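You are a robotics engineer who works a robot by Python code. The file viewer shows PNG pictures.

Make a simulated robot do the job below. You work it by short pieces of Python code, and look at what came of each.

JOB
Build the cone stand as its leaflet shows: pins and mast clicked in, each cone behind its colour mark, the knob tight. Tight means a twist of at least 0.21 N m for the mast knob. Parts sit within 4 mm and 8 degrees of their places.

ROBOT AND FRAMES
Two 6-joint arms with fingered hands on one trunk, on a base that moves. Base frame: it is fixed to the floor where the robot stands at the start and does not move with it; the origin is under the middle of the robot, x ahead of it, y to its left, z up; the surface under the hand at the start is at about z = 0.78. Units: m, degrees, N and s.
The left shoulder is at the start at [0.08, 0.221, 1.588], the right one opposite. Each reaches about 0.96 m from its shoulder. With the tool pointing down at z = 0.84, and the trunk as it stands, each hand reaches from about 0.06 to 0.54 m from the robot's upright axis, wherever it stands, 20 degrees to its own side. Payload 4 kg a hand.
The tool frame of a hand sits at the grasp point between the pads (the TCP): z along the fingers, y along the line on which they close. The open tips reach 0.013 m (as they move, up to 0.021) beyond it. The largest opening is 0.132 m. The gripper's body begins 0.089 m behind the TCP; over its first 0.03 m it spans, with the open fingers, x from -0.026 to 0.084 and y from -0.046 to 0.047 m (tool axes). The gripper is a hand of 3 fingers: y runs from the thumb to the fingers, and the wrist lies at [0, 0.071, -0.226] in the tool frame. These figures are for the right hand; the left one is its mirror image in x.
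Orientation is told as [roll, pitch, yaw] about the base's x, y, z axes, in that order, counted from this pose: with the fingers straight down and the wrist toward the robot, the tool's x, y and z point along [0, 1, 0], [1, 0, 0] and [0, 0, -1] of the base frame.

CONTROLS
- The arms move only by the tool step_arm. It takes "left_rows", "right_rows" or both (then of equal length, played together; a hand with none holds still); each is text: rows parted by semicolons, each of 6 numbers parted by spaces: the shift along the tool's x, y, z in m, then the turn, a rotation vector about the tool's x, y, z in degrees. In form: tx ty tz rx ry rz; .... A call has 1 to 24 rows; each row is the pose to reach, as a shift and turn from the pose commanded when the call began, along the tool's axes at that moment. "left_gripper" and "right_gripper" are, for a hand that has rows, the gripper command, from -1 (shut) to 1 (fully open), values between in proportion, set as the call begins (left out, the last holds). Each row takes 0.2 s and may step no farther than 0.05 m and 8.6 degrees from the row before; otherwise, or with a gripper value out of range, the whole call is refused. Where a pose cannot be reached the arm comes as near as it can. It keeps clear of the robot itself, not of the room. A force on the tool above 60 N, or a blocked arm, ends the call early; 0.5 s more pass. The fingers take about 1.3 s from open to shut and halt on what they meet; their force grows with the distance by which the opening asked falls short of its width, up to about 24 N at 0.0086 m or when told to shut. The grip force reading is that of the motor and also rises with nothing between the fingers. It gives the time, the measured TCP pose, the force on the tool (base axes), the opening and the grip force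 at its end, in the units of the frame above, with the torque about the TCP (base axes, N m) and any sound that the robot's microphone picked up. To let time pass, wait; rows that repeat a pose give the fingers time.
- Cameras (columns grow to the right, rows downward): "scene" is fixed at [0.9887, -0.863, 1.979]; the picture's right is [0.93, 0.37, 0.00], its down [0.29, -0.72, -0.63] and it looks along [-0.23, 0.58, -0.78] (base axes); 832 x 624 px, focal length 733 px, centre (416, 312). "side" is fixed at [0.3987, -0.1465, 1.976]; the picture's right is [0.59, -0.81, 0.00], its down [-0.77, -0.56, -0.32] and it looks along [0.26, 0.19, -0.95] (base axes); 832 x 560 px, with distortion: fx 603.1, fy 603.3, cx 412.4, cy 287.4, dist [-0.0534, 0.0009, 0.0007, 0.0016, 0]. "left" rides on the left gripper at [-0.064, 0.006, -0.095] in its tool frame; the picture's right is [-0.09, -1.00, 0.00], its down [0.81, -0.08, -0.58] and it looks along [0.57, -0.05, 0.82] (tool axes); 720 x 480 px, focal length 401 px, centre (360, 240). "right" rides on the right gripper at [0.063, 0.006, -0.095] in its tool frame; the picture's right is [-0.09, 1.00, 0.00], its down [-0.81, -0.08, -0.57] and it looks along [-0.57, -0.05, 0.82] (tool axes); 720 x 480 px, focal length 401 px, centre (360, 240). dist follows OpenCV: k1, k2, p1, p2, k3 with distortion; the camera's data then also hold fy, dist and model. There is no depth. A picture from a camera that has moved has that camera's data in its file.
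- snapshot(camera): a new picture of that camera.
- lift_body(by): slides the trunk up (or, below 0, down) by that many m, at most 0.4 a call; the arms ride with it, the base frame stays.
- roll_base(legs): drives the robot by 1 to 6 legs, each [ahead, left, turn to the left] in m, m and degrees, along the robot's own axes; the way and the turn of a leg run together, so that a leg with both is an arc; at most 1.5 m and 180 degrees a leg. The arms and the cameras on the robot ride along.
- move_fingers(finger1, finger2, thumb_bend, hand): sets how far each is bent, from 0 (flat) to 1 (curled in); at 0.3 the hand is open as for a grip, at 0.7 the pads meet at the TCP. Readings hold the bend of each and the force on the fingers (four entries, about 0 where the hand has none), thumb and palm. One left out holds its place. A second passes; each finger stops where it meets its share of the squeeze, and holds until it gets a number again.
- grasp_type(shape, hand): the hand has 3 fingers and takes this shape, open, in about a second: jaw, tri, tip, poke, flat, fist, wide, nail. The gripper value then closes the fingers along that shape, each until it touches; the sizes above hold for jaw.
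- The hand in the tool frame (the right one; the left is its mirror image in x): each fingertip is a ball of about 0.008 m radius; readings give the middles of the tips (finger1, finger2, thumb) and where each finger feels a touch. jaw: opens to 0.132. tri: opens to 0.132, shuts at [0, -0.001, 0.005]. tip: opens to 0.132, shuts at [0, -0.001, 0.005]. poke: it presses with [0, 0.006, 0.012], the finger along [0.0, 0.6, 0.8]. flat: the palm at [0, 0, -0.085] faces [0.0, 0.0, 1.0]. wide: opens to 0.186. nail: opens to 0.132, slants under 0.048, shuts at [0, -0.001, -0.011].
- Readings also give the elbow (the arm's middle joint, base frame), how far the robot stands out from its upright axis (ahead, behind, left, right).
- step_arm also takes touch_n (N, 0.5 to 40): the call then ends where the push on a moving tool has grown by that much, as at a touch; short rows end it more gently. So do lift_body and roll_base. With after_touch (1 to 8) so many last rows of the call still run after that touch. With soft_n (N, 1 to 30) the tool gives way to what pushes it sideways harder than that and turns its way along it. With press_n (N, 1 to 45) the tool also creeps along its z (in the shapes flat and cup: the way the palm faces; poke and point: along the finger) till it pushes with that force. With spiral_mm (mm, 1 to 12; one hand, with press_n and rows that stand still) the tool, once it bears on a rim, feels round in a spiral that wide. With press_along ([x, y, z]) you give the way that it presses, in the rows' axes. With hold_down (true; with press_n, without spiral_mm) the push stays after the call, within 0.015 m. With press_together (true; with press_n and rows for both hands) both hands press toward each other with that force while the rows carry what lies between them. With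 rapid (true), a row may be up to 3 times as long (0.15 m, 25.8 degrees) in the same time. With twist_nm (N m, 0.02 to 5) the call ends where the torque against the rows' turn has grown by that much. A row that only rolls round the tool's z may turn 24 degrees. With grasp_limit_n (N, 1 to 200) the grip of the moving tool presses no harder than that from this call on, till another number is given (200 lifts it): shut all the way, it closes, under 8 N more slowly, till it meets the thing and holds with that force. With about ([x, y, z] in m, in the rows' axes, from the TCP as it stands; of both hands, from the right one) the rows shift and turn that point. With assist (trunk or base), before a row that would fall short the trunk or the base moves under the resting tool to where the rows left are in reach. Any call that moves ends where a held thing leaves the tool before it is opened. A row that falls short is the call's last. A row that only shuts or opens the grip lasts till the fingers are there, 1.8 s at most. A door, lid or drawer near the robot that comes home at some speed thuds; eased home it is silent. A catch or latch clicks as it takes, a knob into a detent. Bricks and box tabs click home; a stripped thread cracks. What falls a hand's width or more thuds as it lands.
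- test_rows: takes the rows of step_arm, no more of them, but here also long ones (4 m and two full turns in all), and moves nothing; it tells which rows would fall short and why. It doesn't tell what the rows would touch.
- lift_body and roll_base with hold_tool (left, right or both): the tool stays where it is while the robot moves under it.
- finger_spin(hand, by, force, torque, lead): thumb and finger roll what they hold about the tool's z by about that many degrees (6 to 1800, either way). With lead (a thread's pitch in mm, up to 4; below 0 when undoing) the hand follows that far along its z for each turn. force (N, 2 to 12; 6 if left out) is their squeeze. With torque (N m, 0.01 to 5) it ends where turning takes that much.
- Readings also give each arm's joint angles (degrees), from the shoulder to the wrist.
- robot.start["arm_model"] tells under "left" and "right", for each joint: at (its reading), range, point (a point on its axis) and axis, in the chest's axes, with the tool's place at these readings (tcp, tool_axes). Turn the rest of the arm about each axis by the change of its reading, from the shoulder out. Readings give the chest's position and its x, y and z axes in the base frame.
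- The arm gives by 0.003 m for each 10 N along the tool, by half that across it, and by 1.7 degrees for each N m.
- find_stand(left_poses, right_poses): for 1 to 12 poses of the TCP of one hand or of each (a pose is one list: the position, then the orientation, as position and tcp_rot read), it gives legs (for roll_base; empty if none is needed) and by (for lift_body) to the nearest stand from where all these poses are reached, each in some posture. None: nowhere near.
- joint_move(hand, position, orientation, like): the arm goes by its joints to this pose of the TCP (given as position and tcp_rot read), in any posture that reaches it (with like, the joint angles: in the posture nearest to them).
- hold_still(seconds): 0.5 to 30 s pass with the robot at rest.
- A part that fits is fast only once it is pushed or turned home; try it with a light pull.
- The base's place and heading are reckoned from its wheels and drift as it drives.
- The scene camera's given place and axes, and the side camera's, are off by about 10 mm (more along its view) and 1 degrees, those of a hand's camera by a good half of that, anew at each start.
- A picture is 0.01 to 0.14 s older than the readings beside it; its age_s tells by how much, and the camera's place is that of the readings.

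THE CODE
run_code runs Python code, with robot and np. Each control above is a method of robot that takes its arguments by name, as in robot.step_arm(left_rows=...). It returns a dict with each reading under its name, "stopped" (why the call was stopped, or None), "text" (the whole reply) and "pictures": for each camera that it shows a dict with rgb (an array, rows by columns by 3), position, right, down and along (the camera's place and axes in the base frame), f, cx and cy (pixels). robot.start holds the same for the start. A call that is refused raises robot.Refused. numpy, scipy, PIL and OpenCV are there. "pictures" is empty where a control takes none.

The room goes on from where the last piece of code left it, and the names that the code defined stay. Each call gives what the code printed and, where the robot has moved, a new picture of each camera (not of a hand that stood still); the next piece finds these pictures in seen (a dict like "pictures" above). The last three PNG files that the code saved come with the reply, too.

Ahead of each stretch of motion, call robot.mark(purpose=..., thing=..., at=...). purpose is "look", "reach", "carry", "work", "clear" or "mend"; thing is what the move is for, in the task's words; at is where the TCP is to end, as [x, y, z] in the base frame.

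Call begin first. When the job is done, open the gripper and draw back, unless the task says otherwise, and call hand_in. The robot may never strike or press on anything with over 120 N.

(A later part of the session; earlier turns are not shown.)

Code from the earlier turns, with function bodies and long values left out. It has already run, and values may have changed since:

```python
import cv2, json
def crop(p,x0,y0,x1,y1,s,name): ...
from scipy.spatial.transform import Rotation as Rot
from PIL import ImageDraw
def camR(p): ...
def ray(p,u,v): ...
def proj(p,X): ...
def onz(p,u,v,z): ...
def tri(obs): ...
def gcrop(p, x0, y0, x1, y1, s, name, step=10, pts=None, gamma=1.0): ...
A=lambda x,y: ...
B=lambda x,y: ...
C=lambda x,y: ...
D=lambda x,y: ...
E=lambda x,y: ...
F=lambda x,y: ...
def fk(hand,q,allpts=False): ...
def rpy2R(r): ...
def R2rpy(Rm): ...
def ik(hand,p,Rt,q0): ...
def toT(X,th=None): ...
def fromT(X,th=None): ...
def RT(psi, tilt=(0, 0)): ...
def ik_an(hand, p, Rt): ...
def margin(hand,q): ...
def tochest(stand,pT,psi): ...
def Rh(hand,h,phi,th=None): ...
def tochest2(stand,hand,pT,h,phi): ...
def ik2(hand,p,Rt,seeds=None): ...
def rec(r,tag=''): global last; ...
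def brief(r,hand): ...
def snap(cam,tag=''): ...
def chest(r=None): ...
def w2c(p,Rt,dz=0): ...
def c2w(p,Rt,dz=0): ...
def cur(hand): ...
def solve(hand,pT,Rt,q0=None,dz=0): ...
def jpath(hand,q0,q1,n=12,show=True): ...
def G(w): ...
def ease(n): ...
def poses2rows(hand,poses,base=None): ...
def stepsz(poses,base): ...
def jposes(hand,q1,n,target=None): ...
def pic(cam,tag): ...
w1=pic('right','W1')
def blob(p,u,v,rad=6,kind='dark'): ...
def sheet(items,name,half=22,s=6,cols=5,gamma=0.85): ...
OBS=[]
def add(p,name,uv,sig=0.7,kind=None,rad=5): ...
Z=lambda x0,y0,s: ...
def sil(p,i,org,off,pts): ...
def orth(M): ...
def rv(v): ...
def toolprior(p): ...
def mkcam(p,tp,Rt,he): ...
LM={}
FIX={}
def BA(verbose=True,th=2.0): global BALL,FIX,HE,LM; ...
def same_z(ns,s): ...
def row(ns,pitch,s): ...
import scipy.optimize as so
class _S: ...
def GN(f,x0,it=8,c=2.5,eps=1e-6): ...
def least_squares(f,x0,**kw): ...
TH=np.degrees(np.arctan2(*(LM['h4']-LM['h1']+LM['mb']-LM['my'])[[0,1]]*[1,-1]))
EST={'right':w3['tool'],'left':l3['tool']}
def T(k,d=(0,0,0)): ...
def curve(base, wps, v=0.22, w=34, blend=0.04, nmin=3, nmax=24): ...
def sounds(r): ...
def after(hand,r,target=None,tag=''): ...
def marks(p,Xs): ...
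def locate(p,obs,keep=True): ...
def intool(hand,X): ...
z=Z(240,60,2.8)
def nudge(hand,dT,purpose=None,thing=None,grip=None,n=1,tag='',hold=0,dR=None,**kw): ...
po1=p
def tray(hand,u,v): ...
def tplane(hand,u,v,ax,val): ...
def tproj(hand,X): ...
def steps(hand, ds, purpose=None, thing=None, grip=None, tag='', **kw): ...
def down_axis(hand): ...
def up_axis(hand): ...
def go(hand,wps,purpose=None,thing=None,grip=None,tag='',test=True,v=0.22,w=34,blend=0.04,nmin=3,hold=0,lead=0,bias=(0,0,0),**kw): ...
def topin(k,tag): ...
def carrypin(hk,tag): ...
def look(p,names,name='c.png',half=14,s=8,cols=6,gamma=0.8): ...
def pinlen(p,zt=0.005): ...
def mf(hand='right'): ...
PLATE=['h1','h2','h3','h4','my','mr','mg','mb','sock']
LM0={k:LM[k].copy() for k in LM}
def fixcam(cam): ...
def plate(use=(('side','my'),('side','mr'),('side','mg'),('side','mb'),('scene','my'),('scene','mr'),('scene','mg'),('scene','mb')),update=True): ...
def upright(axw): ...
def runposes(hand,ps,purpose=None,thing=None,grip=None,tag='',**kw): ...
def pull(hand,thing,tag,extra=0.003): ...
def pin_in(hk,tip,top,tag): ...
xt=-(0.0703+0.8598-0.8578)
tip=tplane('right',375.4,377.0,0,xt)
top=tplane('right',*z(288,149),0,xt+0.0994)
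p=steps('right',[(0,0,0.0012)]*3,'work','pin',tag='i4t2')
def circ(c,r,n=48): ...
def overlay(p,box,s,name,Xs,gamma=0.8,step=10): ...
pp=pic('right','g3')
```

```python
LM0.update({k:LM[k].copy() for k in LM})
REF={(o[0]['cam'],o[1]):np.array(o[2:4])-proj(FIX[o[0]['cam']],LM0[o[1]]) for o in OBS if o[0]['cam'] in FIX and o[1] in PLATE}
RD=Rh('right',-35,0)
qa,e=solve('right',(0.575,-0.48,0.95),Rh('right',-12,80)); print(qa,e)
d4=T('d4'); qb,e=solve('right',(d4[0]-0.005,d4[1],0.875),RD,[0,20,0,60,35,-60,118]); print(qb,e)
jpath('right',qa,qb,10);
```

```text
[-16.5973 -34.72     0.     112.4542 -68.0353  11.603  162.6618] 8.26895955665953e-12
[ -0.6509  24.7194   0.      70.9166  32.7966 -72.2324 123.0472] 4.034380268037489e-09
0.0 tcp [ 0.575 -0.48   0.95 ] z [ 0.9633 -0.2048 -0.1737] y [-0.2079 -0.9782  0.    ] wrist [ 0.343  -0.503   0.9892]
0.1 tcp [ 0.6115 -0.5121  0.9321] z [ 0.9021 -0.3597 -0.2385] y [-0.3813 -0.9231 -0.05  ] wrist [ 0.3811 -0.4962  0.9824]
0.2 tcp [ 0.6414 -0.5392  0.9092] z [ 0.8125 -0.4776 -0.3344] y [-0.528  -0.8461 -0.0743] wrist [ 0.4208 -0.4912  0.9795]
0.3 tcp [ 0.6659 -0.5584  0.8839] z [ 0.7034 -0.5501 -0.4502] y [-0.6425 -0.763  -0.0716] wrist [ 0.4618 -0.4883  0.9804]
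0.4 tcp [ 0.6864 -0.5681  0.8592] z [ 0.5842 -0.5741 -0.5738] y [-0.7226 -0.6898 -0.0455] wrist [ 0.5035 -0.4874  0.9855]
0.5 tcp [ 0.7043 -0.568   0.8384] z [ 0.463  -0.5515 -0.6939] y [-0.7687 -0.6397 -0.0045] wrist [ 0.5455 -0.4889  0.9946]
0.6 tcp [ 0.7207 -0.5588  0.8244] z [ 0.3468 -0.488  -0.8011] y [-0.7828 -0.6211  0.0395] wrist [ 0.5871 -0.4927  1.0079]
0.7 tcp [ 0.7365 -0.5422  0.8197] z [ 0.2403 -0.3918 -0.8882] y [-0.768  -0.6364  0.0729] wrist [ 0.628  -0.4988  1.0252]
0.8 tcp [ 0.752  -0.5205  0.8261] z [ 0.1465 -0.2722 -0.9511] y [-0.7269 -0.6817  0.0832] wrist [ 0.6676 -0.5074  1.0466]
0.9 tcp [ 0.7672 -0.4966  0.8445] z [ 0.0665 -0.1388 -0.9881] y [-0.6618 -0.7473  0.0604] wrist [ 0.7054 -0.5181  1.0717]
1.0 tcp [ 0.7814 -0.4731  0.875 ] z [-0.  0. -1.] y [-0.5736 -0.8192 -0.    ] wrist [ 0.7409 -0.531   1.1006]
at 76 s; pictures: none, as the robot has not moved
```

```python
def wristpath(hand,q0,q1,tcps,ss):
    # wrist joints run linearly, the three big joints keep the TCP on the given points
    out=[]; q=np.array(q0,float); qs=[]
    for X,s in zip(tcps,ss):
        q[4:]=np.array(q0)[4:]*(1-s)+np.array(q1)[4:]*s
        pc=w2c(X,np.eye(3))[0]
        def f(x):
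            qq=q.copy(); qq[[0,1,3]]=x; return fk(hand,qq)[0]-pc
        q[[0,1,3]]=so.least_squares(f,q[[0,1,3]],x_scale=50).x
        out.append(c2w(*fk(hand,q))); qs.append(q.copy())
    return out,np.array(qs)
q0=np.array(last['right_joint angles'])
qb,e=solve('right',(0.74,-0.47,0.95),Rh('right',-35,8),[0,20,0,60,35,-60,118]); print(qb)
c=toT(EST['right'][0])
ps=curve(EST['right'],[((c[0],c[1],0.97),None),((0.74,-0.47,0.95),RD)],v=0.05,blend=0.05,nmin=23,nmax=23)
ss=np.clip((ease(23)-0.1)/0.9,0,1)
W,qs=wristpath('right',q0,qb,[x for x,_ in ps],ss)
for (x,Rw),q in zip(W,qs): print(toT(x),toT(Rw[:,2]),np.round(q))
print(stepsz(W,EST['right']))
print(robot.test_rows(right_rows=poses2rows('right',W,EST['right']))['text'])
```

```text
[ -3.461   15.8067   0.      96.4593  25.7657 -80.4899 129.6019]
[ 0.5647 -0.4797  0.8674] [0.9996 0.0004 0.0296] [  3. -27.   0.  84. -58.  52. 135.]
[ 0.5647 -0.4797  0.8746] [0.9992 0.0004 0.0422] [  3. -27.   0.  85. -58.  52. 135.]
[ 0.5647 -0.4797  0.883 ] [0.9984 0.0004 0.0569] [  3. -28.   0.  86. -58.  52. 135.]
[ 0.5647 -0.4797  0.8927] [ 0.9983 -0.0178  0.0569] [  1. -29.   0.  89. -56.  50. 134.]
[ 0.5647 -0.4797  0.9036] [ 0.9978 -0.0568  0.0341] [ -3. -30.   0.  93. -52.  43. 134.]
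[ 0.5647 -0.4797  0.9155] [ 0.9954 -0.0965  0.0031] [ -7. -32.   0.  97. -48.  37. 134.]
[ 0.5651 -0.4797  0.9284] [ 0.9901 -0.1359 -0.0373] [-11. -33.   0. 102. -43.  30. 134.]
[ 0.5679 -0.4796  0.9417] [ 0.9808 -0.1751 -0.0869] [-15. -34.   0. 106. -39.  22. 133.]
[ 0.5749 -0.4792  0.9539] [ 0.9656 -0.2151 -0.1463] [-18. -34.   0. 110. -34.  14. 133.]
[ 0.587  -0.4785  0.962 ] [ 0.9419 -0.2555 -0.2181] [-21. -33.   0. 114. -28.   6. 133.]
[ 0.6016 -0.4777  0.9648] [ 0.9073 -0.2919 -0.3029] [-22. -31.   0. 116. -23.  -3. 133.]
[ 0.6166 -0.4769  0.9641] [ 0.8609 -0.3192 -0.3962] [-22. -27.   0. 117. -18. -11. 132.]
[ 0.6315 -0.476   0.9624] [ 0.8048 -0.3336 -0.491 ] [-21. -24.   0. 118. -13. -19. 132.]
[ 0.6461 -0.4752  0.9607] [ 0.7416 -0.3335 -0.5822] [-19. -20.   0. 119.  -7. -28. 132.]
[ 0.6602 -0.4744  0.9591] [ 0.6736 -0.3197 -0.6664] [-17. -16.   0. 118.  -2. -36. 131.]
[ 0.6737 -0.4737  0.9576] [ 0.6029 -0.2948 -0.7414] [-15. -12.   0. 118.   2. -43. 131.]
[ 0.6864 -0.473   0.9561] [ 0.5307 -0.2625 -0.806 ] [-13.  -7.   0. 116.   7. -50. 131.]
[ 0.6983 -0.4723  0.9548] [ 0.4577 -0.2265 -0.8598] [-11.  -3.   0. 114.  11. -57. 130.]
[ 0.709  -0.4717  0.9535] [ 0.3846 -0.1901 -0.9034] [ -9.   1.   0. 111.  15. -63. 130.]
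[ 0.7187 -0.4712  0.9524] [ 0.3121 -0.1559 -0.9372] [ -7.   5.   0. 108.  18. -68. 130.]
[ 0.7271 -0.4707  0.9515] [ 0.2414 -0.1256 -0.9623] [ -5.   9.   0. 104.  21. -73. 130.]
[ 0.7342 -0.4703  0.9507] [ 0.1746 -0.1001 -0.9796] [ -4.  13.   0. 100.  24. -77. 130.]
[ 0.74 -0.47  0.95] [ 0.114  -0.0798 -0.9903] [ -3.  16.   0.  96.  26. -80. 130.]
(np.float64(0.015041342807151564), 6.744928737619668)
every row is in reach
right fingertips at the last pose, as now bent (base frame): [[0.85, -0.257, 0.949], [0.827, -0.249, 0.945], [0.844, -0.236, 0.948]]
at 76 s; pictures: scene, side
```

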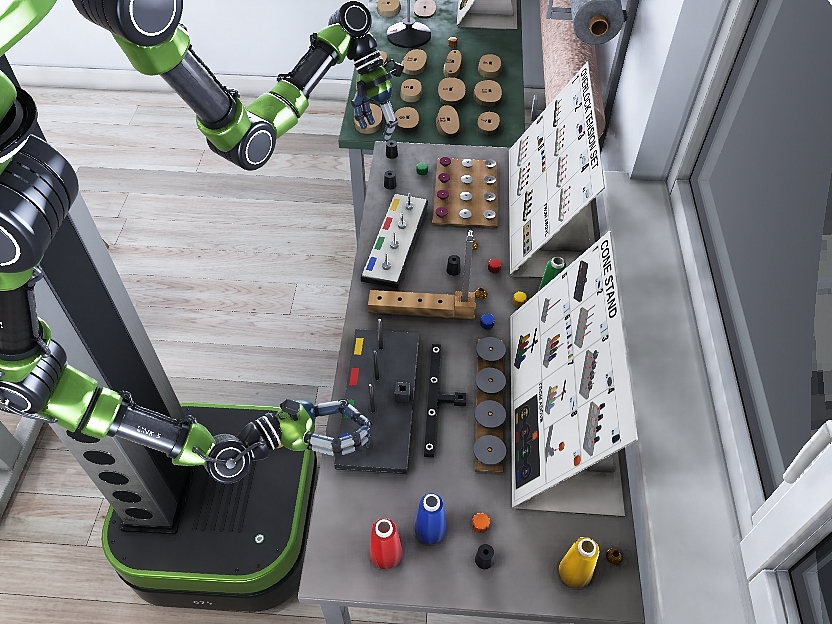

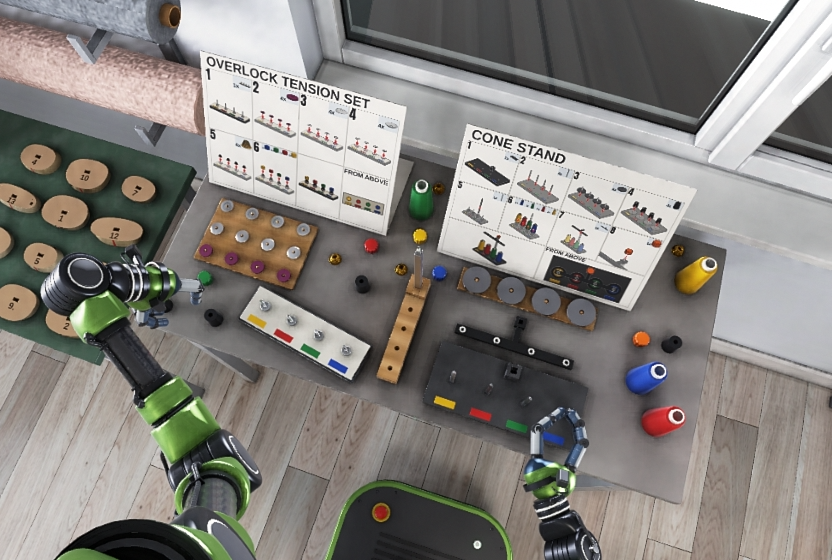

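```python
qb,e=solve('right',(d4[0],d4[1],0.868),RD,[0,20,0,60,35,-60,118]); print(qb)
ps=curve(EST['right'],[((c[0],c[1],0.97),None),((0.745,-0.474,0.955),None),((d4[0],d4[1],0.868),RD)],v=0.05,blend=[0.05,0.06],nmin=23,nmax=23)
ss=np.clip((ease(23)-0.08)/0.92,0,1); ss=1-(1-ss)**1.15
W,qs=wristpath('right',q0,qb,[x for x,_ in ps],ss)
W=[EST['right']]+W
print(np.round(qs[:,5]),stepsz(W,EST['right']),toT(W[-1][0]))
t=robot.test_rows(right_rows=poses2rows('right',W,EST['right']))['text']; print(t)
if t.startswith('every row'):
    p=runposes('right',W,'reach','disc',grip=G(0.068),tag='pd4')
    look(p,['d4','d3','e4','e3','e2','hub','sock','h4','h3','mb','mg','blue','red'],'a.png')
```

```text
[ -0.6358  25.6519   0.      68.2908  33.1096 -70.8197 122.0628]
[ 52.  52.  52.  46.  40.  33.  26.  18.  10.   2.  -6. -14. -22. -29. -36. -43. -49. -54. -59. -63. -67. -69. -71.] (np.float64(0.0202480530191767), 6.653379999720478) [ 0.7864 -0.4731  0.868 ]
every row is in reach
right fingertips at the last pose, as now bent (base frame): [[0.895, -0.246, 0.865], [0.873, -0.239, 0.865], [0.89, -0.225, 0.866]]
   reading-target mm [-0.9 -0.1  2.9] deg [-0.01 -0.24 -0.32]
right t 82.8 stopped None T [ 0.785  -0.4724  0.871 ] rot [0.3, 0.2, -109.0] F [0.1, 1.0, 0.3] M [0.05, 0.0, -0.01] open 0.0679 gf 0.1 ff [0.0, 0.1, 0.0, 0.0, 0.0, 0.1] q [-0.7, 24.5, 0.0, 70.9, 32.8, -71.5, 123.0]
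at 83 s; pictures: scene, right, side, a.png
```

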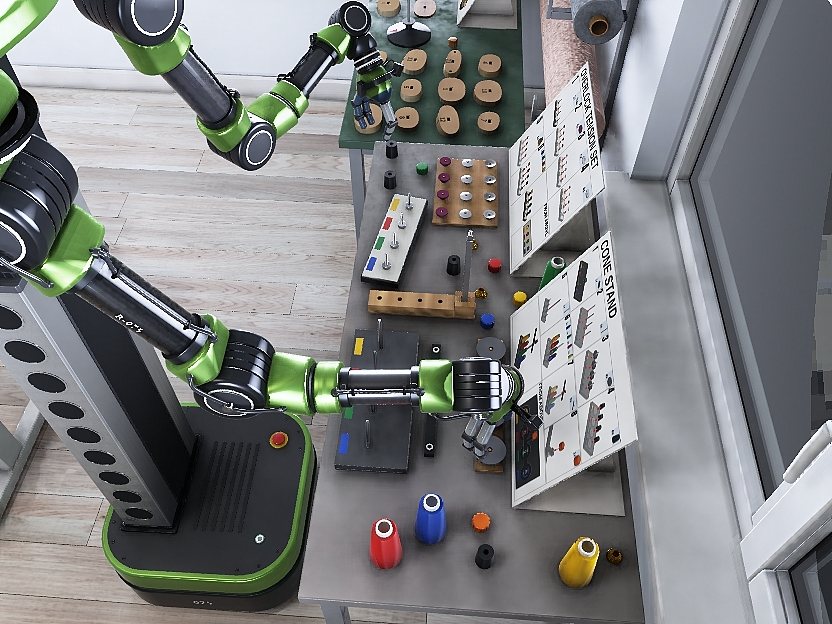

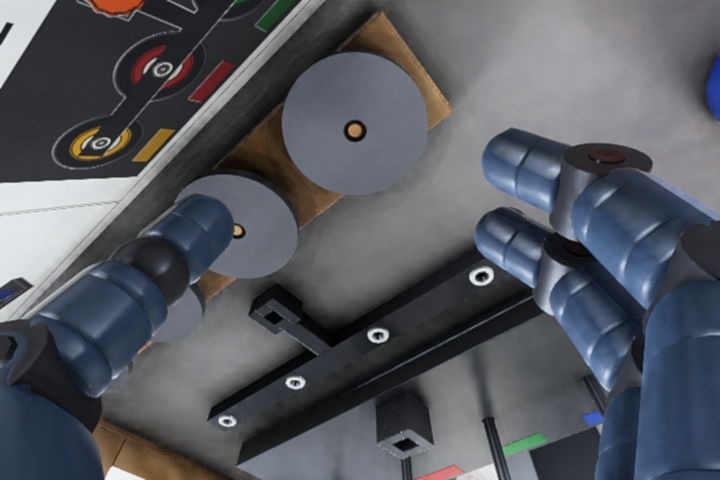

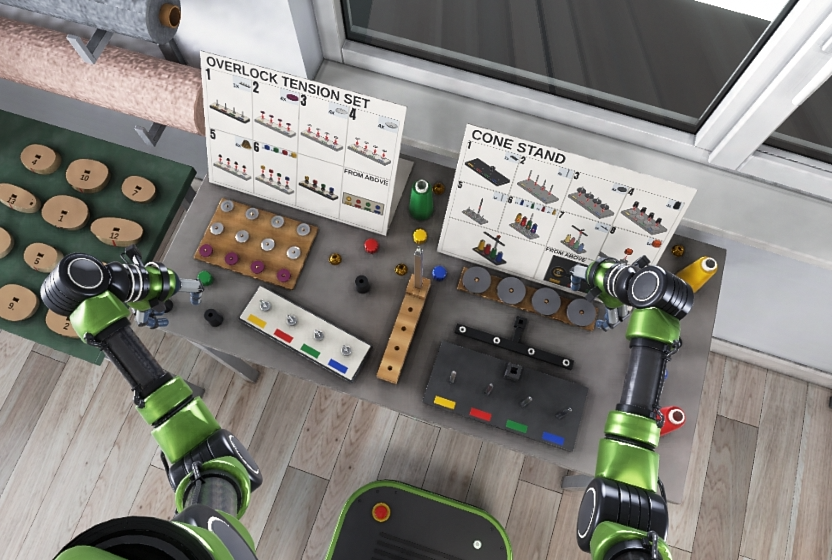

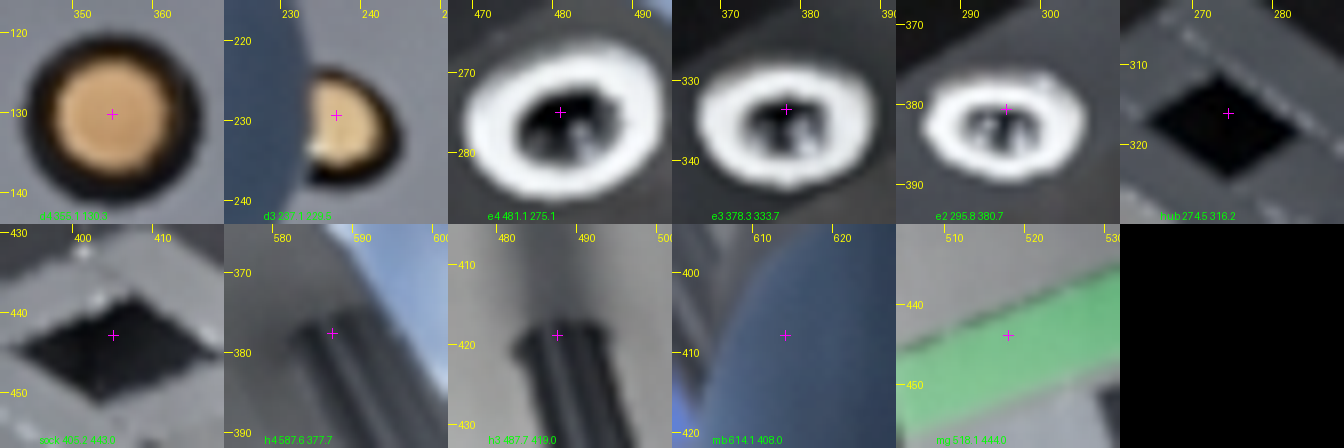

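```python
def ring(p,k,rad=16): return blob(p,*proj(p['cal'],LM[k]),rad,'ring')
locate(p,[('d4',(355.1,130.8),0.5),('e4',(481.6,276.3),0.7),('e3',(378.3,335.5),0.7),('e2',(295.4,382.9),0.7),('hub',(273.8,317.6),0.7),('sock',(405.3,444.8),0.8),('e1',ring(p,'e1',14),0.8)])
def place(hand,X,off,Rt): # table position of the TCP that puts tool point off on world point X
    return toT(np.array(X)-Rt@np.array(off))
DOFF=np.array([0,0.0008,0.0047-0.003])   # centre of the disc's top face in the tool frame
g=place('right',LM['d4'],DOFF,RD)
p=go('right',[(g+[0,0,0.03],RD),(g,RD)],'reach','disc',tag='gd4',v=0.09,blend=0.01)
def tipsw(hand,p): tp,Rt=EST[hand]; return [tp+Rt@t for t in p['tips']]
overlay(p,(160,90,560,400),3,'a.png',circ(LM['d4'],0.029)+circ(LM['d4'],0.0045,16)+tipsw('right',p)+[LM[k] for k in('e1','e2','e3','e4','hub','d3')])
```

```text
located T [ 0.7854 -0.473   0.8697] shift mm [-0.2  0.2 -1.2] [-0.1  -0.07  0.02] {'d4': [-0.1, 0.1], 'e4': [0.0, 0.1], 'e3': [-0.1, -0.2], 'e2': [-0.0, -0.4], 'hub': [0.2, 0.1], 'sock': [0.1, 0.4], 'e1': [0.3, -0.8]}
   reading-target mm [ 0.7 -1.1  1.3] deg [-0.17 -0.2   0.17]
right t 84.4 stopped None T [ 0.7873 -0.4736  0.8053] rot [0.3, 0.0, -108.5] F [0.0, 0.8, -0.3] M [0.0, 0.04, 0.0] open 0.0679 gf 0.1 ff [0.0, 0.0, 0.0, 0.0, 0.0, 0.1] q [-0.7, 26.7, 0.0, 56.5, 35.9, -61.7, 115.0]
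at 84 s; pictures: scene, right, side, a.png
```

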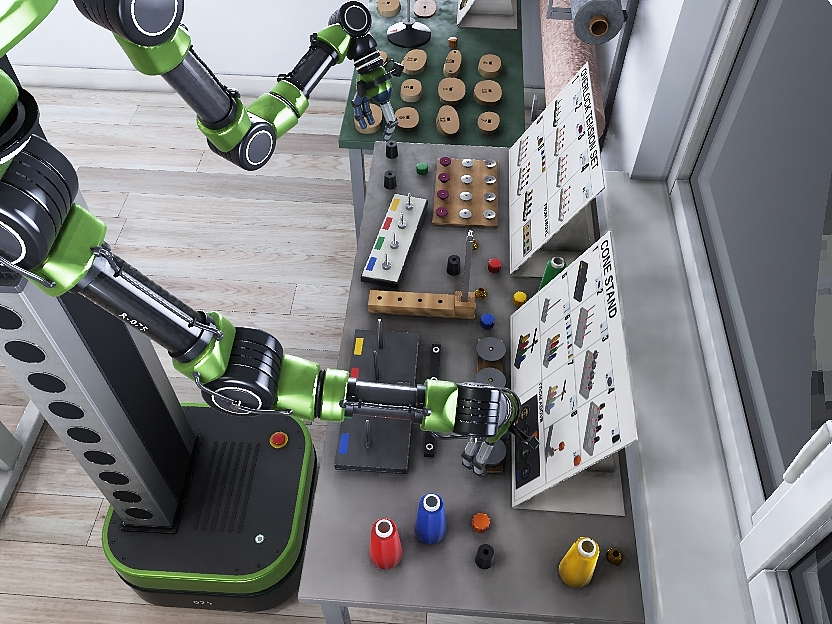

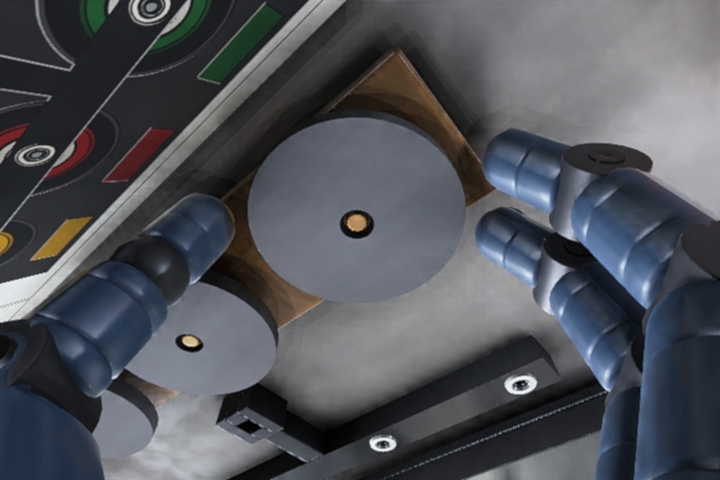

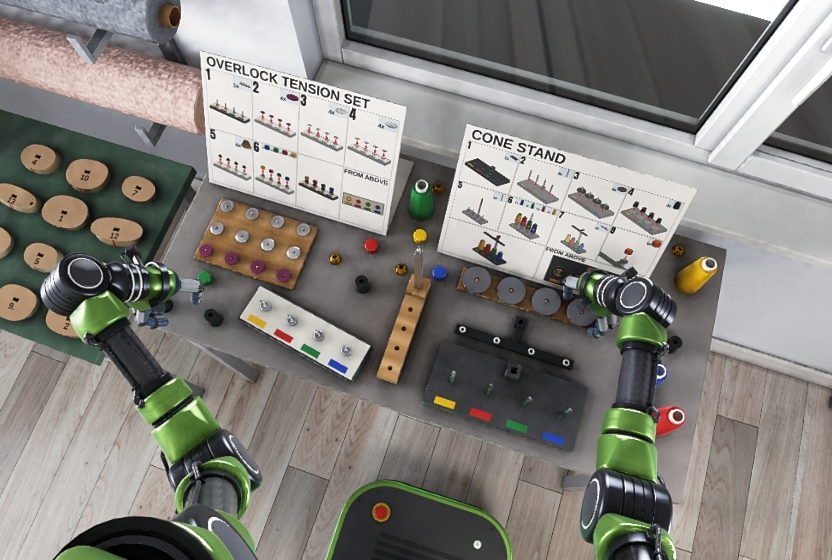

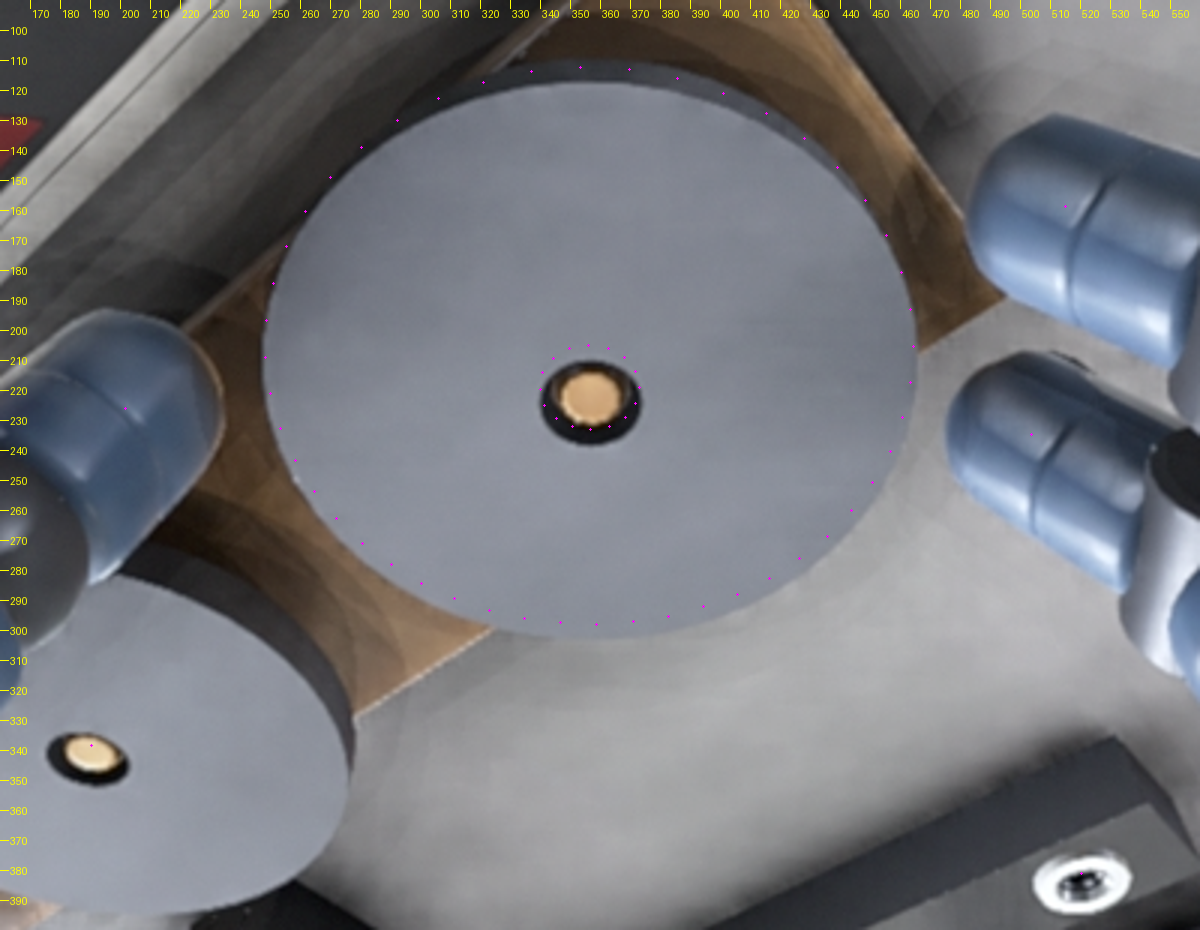

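```python
from scipy.ndimage import binary_fill_holes,label
def holec(p,u,v,rad=24):
    a=p['rgb'].astype(float).mean(2); x0=max(int(u-rad),0); y0=max(int(v-rad),0); w=a[y0:int(v+rad)+1,x0:int(u+rad)+1]
    w4=cv2.resize(w,None,fx=4,fy=4,interpolation=cv2.INTER_CUBIC)
    bg=np.median(np.r_[w4[0],w4[-1],w4[:,0],w4[:,-1]]); lo=np.percentile(w4,3)
    m=binary_fill_holes(w4<0.5*(bg+lo)); lb,n=label(m); i=np.argmax([(lb==j).sum() for j in range(1,n+1)])+1
    cnt=cv2.findContours((lb==i).astype(np.uint8),cv2.RETR_EXTERNAL,cv2.CHAIN_APPROX_NONE)[0][0]
    (cx,cy),(a1,a2),an=cv2.fitEllipse(cv2.convexHull(cnt) if len(cv2.convexHull(cnt))>8 else cnt)
    return (x0+(cx+0.5)/4,y0+(cy+0.5)/4),(a1/4,a2/4)
print(holec(p,357,224),holec(p,189,343))
locate(p,[('d4',holec(p,357,224)[0],0.5),('d3',holec(p,189,343)[0],0.6),('e4',blob(p,521,384,22,'ring'),0.7),('e3',blob(p,383,443,20,'ring'),0.7)])
it=intool('right',LM['d4']); print(it)
def grab(hand,dT,tag,lim=None,hold=3):
    kw={'grasp_limit_n':lim} if lim else {}
    p=nudge(hand,dT,grip=-1,tag=tag,hold=hold,**kw); print(p['tips'],last.get(hand+'_touch')); return p
dT=toT(EST['right'][1]@(it-DOFF)); print(dT)
p=grab('right',dT if np.linalg.norm(dT)>0.0008 else (0,0,0),'gd4c',14)
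print(holec(p,357,224))
```

```text
((357.0236167907715, 224.40258598327637), (28.340848922729492, 33.83317947387695)) ((189.2862377166748, 343.3387985229492), (16.753807067871094, 28.12188148498535))
located T [ 0.7879 -0.4735  0.8039] shift mm [ 0.3 -0.  -1.8] [-0.04  0.04  0.04] {'d4': [-0.3, -0.0], 'd3': [0.5, -0.3], 'e4': [0.0, 0.1], 'e3': [0.1, 0.3]}
[-0.0015  0.0005  0.0012]
[-0.0011  0.0011  0.0005]
   reading-target mm [ 0.7  0.4 -0.5] deg [ 0.07 -0.01 -0.09]
right t 85.7 stopped None T [ 0.7871 -0.472   0.8042] rot [0.3, 0.0, -108.5] F [-0.5, 0.0, -0.2] M [0.02, 0.02, 0.02] open 0.0506 gf 14.4 ff [6.3, 6.9, 0.1, 0.0, 13.0, 0.0] q [-0.8, 26.4, 0.0, 56.9, 35.8, -61.7, 115.3]
[[ 0.0123  0.0323  0.0049]
 [-0.012   0.0346  0.0043]
 [-0.0003 -0.0328  0.0037]] [[0.0101, 0.0285, 0.0057], [-0.0104, 0.0277, 0.0054], [-0.0012, -0.0264, 0.0049]]
((359.6744899749756, 221.42830085754395), (28.868392944335938, 34.51000213623047))
at 86 s; pictures: scene, right, side
```

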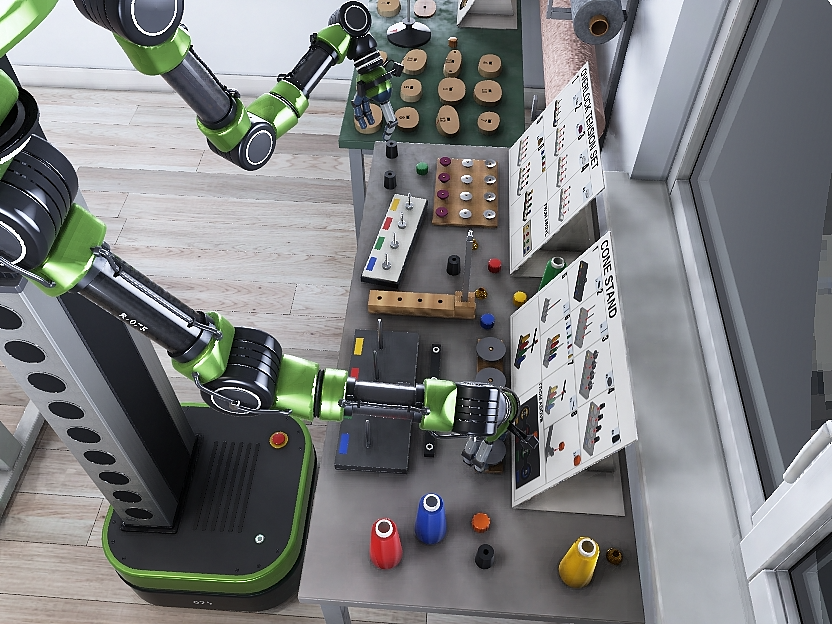

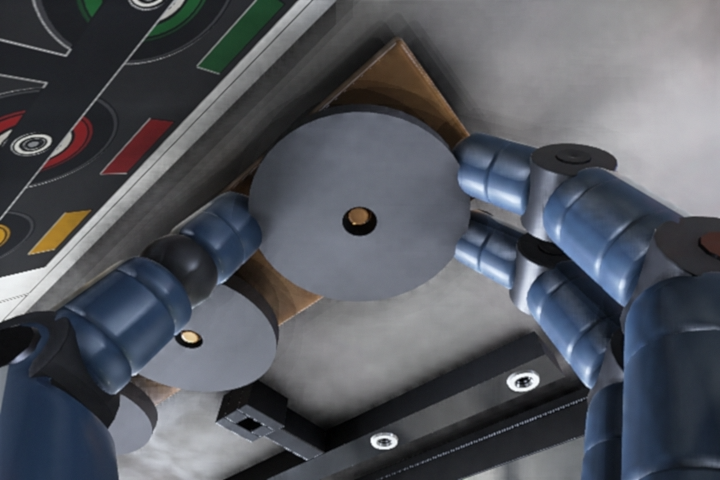

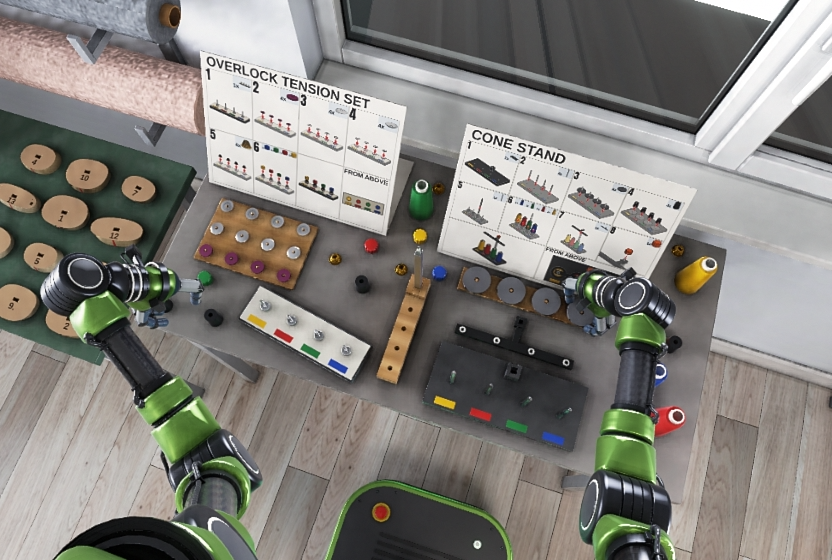

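```python
pgd=p
for w_,f1d,f1m,thd,thm in [(0.004,(460,160),(606,235),(265,262),(100,315)),(0.024,(512,158),(662,238),(222,262),(50,325)),(0.040,(548,157),(698,243),(195,266),(25,335)),(0.051,(572,157),(722,247),(180,268),(8,343)),(0.068,(606,157),None,(152,272),None),(0.132,(703,156),None,(72,280),None)]:
    print(w_,'f1 distal',tplane('right',*f1d,0,0.0215),'mid',None if f1m is None else tplane('right',*f1m,0,0.0235),'thumb d',tplane('right',*thd,0,0),'mid',None if thm is None else tplane('right',*thm,0,0.013))
locate(p,[('e4',blob(p,523,381,22,'ring'),0.7),('e3',blob(p,384,441,20,'ring'),0.7),('d3',(189,339.5),1.2)],keep=False)
uv,_=holec(p,359,221); Xd=onz(p['cal'],*uv,LM['d4'][2]); DH=intool('right',Xd); print('disc in hand',DH)
for k,hd in [('h3',35),('h3',30),('h3',-30),('h2',-35),('h2',35),('h1',-35),('h1',-28)]:
  for zz in (0.915,0.815):
    h=T(k); q,e=solve('right',(h[0],h[1],zz),Rh('right',hd,0),[0,0,0,100,35,-80,130]); print(k,hd,zz,np.round(q),round(e,4))
gcrop(pic('side','W3'),320,380,430,490,8,'a.png')
```

```text
0.004 f1 distal [ 0.0215  0.024  -0.0132] mid [ 0.0235  0.0371 -0.045 ] thumb d [ 0.     -0.0212 -0.0147] mid [ 0.013  -0.0403 -0.0429]
0.024 f1 distal [ 0.0215  0.0342 -0.0143] mid [ 0.0235  0.0435 -0.0465] thumb d [-0.     -0.0321 -0.0134] mid [ 0.013  -0.0479 -0.0445]
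0.04 f1 distal [ 0.0215  0.0409 -0.0152] mid [ 0.0235  0.047  -0.0481] thumb d [ 0.     -0.0385 -0.0143] mid [ 0.013  -0.0508 -0.0464]
0.051 f1 distal [ 0.0215  0.0452 -0.0161] mid [ 0.0235  0.0492 -0.0492] thumb d [ 0.     -0.0421 -0.0146] mid [ 0.013  -0.0525 -0.0479]
0.068 f1 distal [ 0.0215  0.0511 -0.0173] mid None thumb d [ 0.     -0.0487 -0.0154] mid None
0.132 f1 distal [ 0.0215  0.0672 -0.0202] mid None thumb d [ 0.     -0.0682 -0.0163] mid None
located T [ 0.7867 -0.4721  0.8039] shift mm [-0.8  0.  -0. ] [ 0.    0.03 -0.  ] {'e4': [-0.2, -0.0], 'e3': [0.1, 0.3], 'd3': [0.8, -0.3]}
disc in hand [-0.0007  0.0014  0.0012]
h3 35 0.915 [ -11.    3.    0.  106.   42. -115.   86.] 0.019
h3 35 0.815 [ -10.    4.    0.   89.   38. -108.   74.] 0.0
h3 30 0.915 [ -10.    4.    0.  106.   43. -115.   89.] 0.0089
h3 30 0.815 [ -10.    4.    0.   90.   39. -105.   78.] 0.0
h3 -30 0.915 [-12.  -5.   0. 117.  28. -83. 137.] 0.0
h3 -30 0.815 [-12.  -7.   0. 102.  30. -68. 129.] 0.0
h2 -35 0.915 [-25.  -2.   0. 114.  19. -76. 152.] 0.0
h2 -35 0.815 [-25.  -4.   0.  99.  21. -60. 146.] 0.0
h2 35 0.915 [ -20.    9.    0.  101.   43. -114.   92.] 0.0
h2 35 0.815 [ -20.    8.    0.   85.   40. -101.   81.] 0.0
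h1 -35 0.915 [-34.   3.   0. 108.  13. -73. 161.] 0.0
h1 -35 0.815 [-34.   2.   0.  93.  15. -57. 156.] 0.0
h1 -28 0.915 [-33.   4.   0. 107.  18. -75. 153.] 0.0
h1 -28 0.815 [-33.   2.   0.  92.  21. -59. 147.] 0.0
at 86 s; pictures: a.png
```

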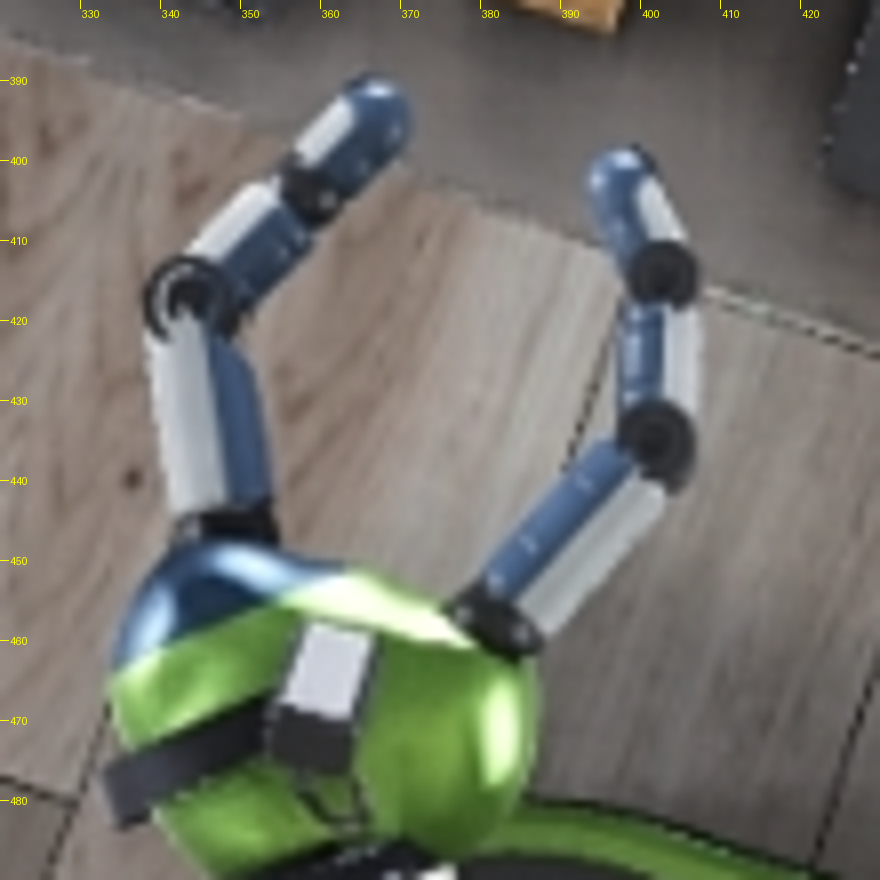

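```python
def handpts(hand,w):
    W=[0.004,0.024,0.04,0.051,0.068,0.132]; I=lambda v:np.interp(w,W,v)
    ch=[]
    for x in(0.012,-0.012):
        ch.append([(x,w/2+0.008,0.005,0.008),(x,I([.024,.034,.041,.045,.051,.067]),-0.015,0.0105),(x,I([.037,.0435,.047,.049,.052,.056]),-0.048,0.012),(x,0.018,-0.092,0.012)])
    ch.append([(0,-w/2-0.008,0.004,0.008),(0,-I([.021,.032,.0385,.042,.049,.068]),-0.015,0.010),(0,-I([.040,.048,.051,.0525,.055,.06]),-0.046,0.013),(0,-0.03,-0.092,0.013)])
    ch.append([(0,-0.02,-0.115,0.03),(0,0.02,-0.115,0.03)]); ch.append([(0.03,0,-0.118,0.015),(0.068,0.006,-0.105,0.018)])
    ch.append([(0,0.01,-0.15,0.038),(0,0.045,-0.195,0.04),(0,0.071,-0.226,0.06)])
    out=[]
    for c in ch:
        c=np.array(c)
        for a,b in zip(c,c[1:]):
            out+=[a+(b-a)*t for t in np.linspace(0,1,7)]
    out=np.array(out)
    if hand=='left': out[:,0]*=-1
    return out
def d_cyl(c,z0,z1,r0,r1=None):
    r1=r0 if r1 is None else r1
    def f(X):
        zz=np.clip(X[:,2],z0,z1); dr=np.hypot(X[:,0]-c[0],X[:,1]-c[1])-(r0+(r1-r0)*(zz-z0)/(z1-z0)); dz=np.maximum(X[:,2]-z1,z0-X[:,2])
        return np.hypot(np.maximum(dr,0),np.maximum(dz,0))+np.minimum(np.maximum(dr,dz),0)
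    return f
def d_box(lo,hi):
    lo=np.array(lo);hi=np.array(hi)
    def f(X):
        q=np.maximum(lo-X,X-hi); return np.linalg.norm(np.maximum(q,0),axis=1)+np.minimum(q.max(1),0)
    return f
def d_leaf(l0,l1):
    o=np.array([0.827,0.785]); u=np.array([0.152,0.26]); L=np.linalg.norm(u); u=u/L
    def f(X):
        v=X[:,[0,2]]-o; s=v@u; n=v@np.array([-u[1],u[0]])
        q=np.c_[np.maximum(-s,s-L),np.maximum(n,-0.005-n),np.maximum(l0-X[:,1],X[:,1]-l1)]
        return np.linalg.norm(np.maximum(q,0),axis=1)+np.minimum(q.max(1),0)
    return f
OB={'table':d_box((0.485,-0.75,0.74),(1.03,0.385,0.7835)),'plate':d_box((0.513,-0.527,0.78),(0.642,-0.217,0.8023)),'sock':d_box((0.607,-0.386,0.8),(0.635,-0.358,0.8282)),
 'leaf1':d_leaf(-0.573,-0.152),'leaf2':d_leaf(-0.037,0.385),'rack':d_box((0.532,-0.163,0.78),(0.751,-0.121,0.8085)),'rack2':d_box((0.71,-0.163,0.78),(0.751,-0.121,0.82)),
 'mast':d_box((0.724,-0.1485,0.8),(0.7375,-0.135,1.019)),'guide':d_box((0.668,-0.483,0.78),(0.688,-0.241,0.793)),'hub':d_box((0.688,-0.373,0.78),(0.741,-0.351,0.7945)),
 'board':d_box((0.762,-0.505,0.78),(0.81,-0.219,0.789)),'tension':d_box((0.51,-0.08,0.78),(0.635,0.18,0.803)),'knob':d_cyl(T('knob'),0.78,0.798,0.016)}
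for i in '1234':
    OB['pin'+i]=d_cyl(T('h'+i),0.8,0.8885,0.004); OB['k'+i]=d_cyl(T('k'+i),0.783,0.816,0.0145,0.012)
    if i!='4': OB['d'+i]=d_cyl(T('d'+i),0.7967,0.8027,0.029)
for k in('red','blue','green','yellow'): OB[k]=d_cyl(T(k),0.783,0.8925,0.0245,0.016)
for k in('redk','bluek','yelk','greenk'): OB[k]=d_cyl(T(k),0.783,0.799,0.013)
for k in('ty','tr','tg','tb'): OB['stud'+k]=d_cyl(T(k,(0.033,-0.006,0)),0.8,0.845,0.012)
def toTn(X):
    t=np.radians(TH); return np.c_[X[:,0]*np.cos(t)+X[:,1]*np.sin(t),-X[:,0]*np.sin(t)+X[:,1]*np.cos(t),X[:,2]]
def clear(hand,ps,w,held=None,skip=(),show=0.02,base=None):
    H=handpts(hand,w)
    if held is not None: H=np.r_[H,held]
    ps=[base or EST[hand]]+list(ps); dense=[]
    for a,b in zip(ps,ps[1:]):
        for s in(0.25,0.5,0.75,1): dense.append((a[0]*(1-s)+b[0]*s,rv(s*Rot.from_matrix(b[1]@a[1].T).as_rotvec())@a[1]))
    X=toTn(np.concatenate([tp+H[:,:3]@Rt.T for tp,Rt in dense])); rr=np.tile(H[:,3],len(dense)); res={}
    for k,f in OB.items():
        if k in skip: continue
        d=f(X)-rr; i=d.argmin()
        if d[i]<show: res[k]=(round(d[i]*1000,1),round((i//len(H)+1)/4,1))
    print('clearance mm (row):',res); return min([v[0] for v in res.values()]+[99])
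def plan(hand,wps,v=0.22,w=34,blend=0.04,nmin=3,lead=0,hold=0,bias=(0,0,0)):
    base=(EST[hand][0]+fromT(bias),EST[hand][1]); EST[hand]=base
    ps=curve(base,wps,v,w,blend,nmin,24-hold-lead); return [base]*lead+ps+[ps[-1]]*hold
def reach_ok(hand,ps):
    t=robot.test_rows(**{hand+'_rows':poses2rows(hand,ps,EST[hand])})['text']
    if not t.startswith('every row'): print(t)
    return t.startswith('every row')
def discpts(c): return np.array([[c[0]+0.026*np.cos(t),c[1]+0.026*np.sin(t),c[2]+0.003,0.003] for t in np.linspace(0,6.28,16)]+[[c[0],c[1],c[2]+0.003,0.003]])
for i in '1234': LM['q'+i]=LM['h'+i]+[0,0,0.0860]
def carrydisc(i,hd,tag):
    Rt=Rh('right',hd,0); c=toT(EST['right'][0]); g=place('right',LM['q'+i]+[0,0,0.006+0.005],DH,Rt)
    ps=plan('right',[(c+[0,0,0.035],None),((0.70,c[1]*0.65+g[1]*0.35,0.915),None),((g[0],g[1],0.93),Rt),(g,Rt)],v=0.2,blend=[0.015,0.05,0.015])
    m=clear('right',ps[1:],0.052,discpts(DH),base=ps[0])
    if m>2 and reach_ok('right',ps):
        p=runposes('right',ps,'carry','disc',tag=tag)
        overlay(p,(240,90,480,330),4,'a.png',[LM['q'+i]]+circ(LM['q'+i],0.0022,12))
        look(p,['q1','q2','q3','q4','h1','h2','h3','h4','my','mr','mg','mb','sock','rk_l','rk_r','p1b','p2b','tb'],'b.png')
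        return p
p=carrydisc('1',-30,'od1')
```

```text
clearance mm (row): {'pin1': (np.float64(4.8), np.float64(12.0)), 'd3': (np.float64(18.4), np.float64(0.2))}
   reading-target mm [-0.6 -0.9  3. ] deg [ 0.25  0.28 -0.11]
right t 88.9 stopped None T [ 0.5697 -0.2644  0.9026] rot [-0.3, 0.1, -103.8] F [0.6, -0.7, 0.3] M [-0.01, 0.01, -0.03] open 0.0506 gf 13.9 ff [6.3, 6.8, 0.0, 0.0, 12.7, 0.0] q [-33.0, 2.9, 0.0, 105.8, 17.5, -72.4, 154.4]
at 89 s; pictures: scene, right, side, a.png, b.png
```

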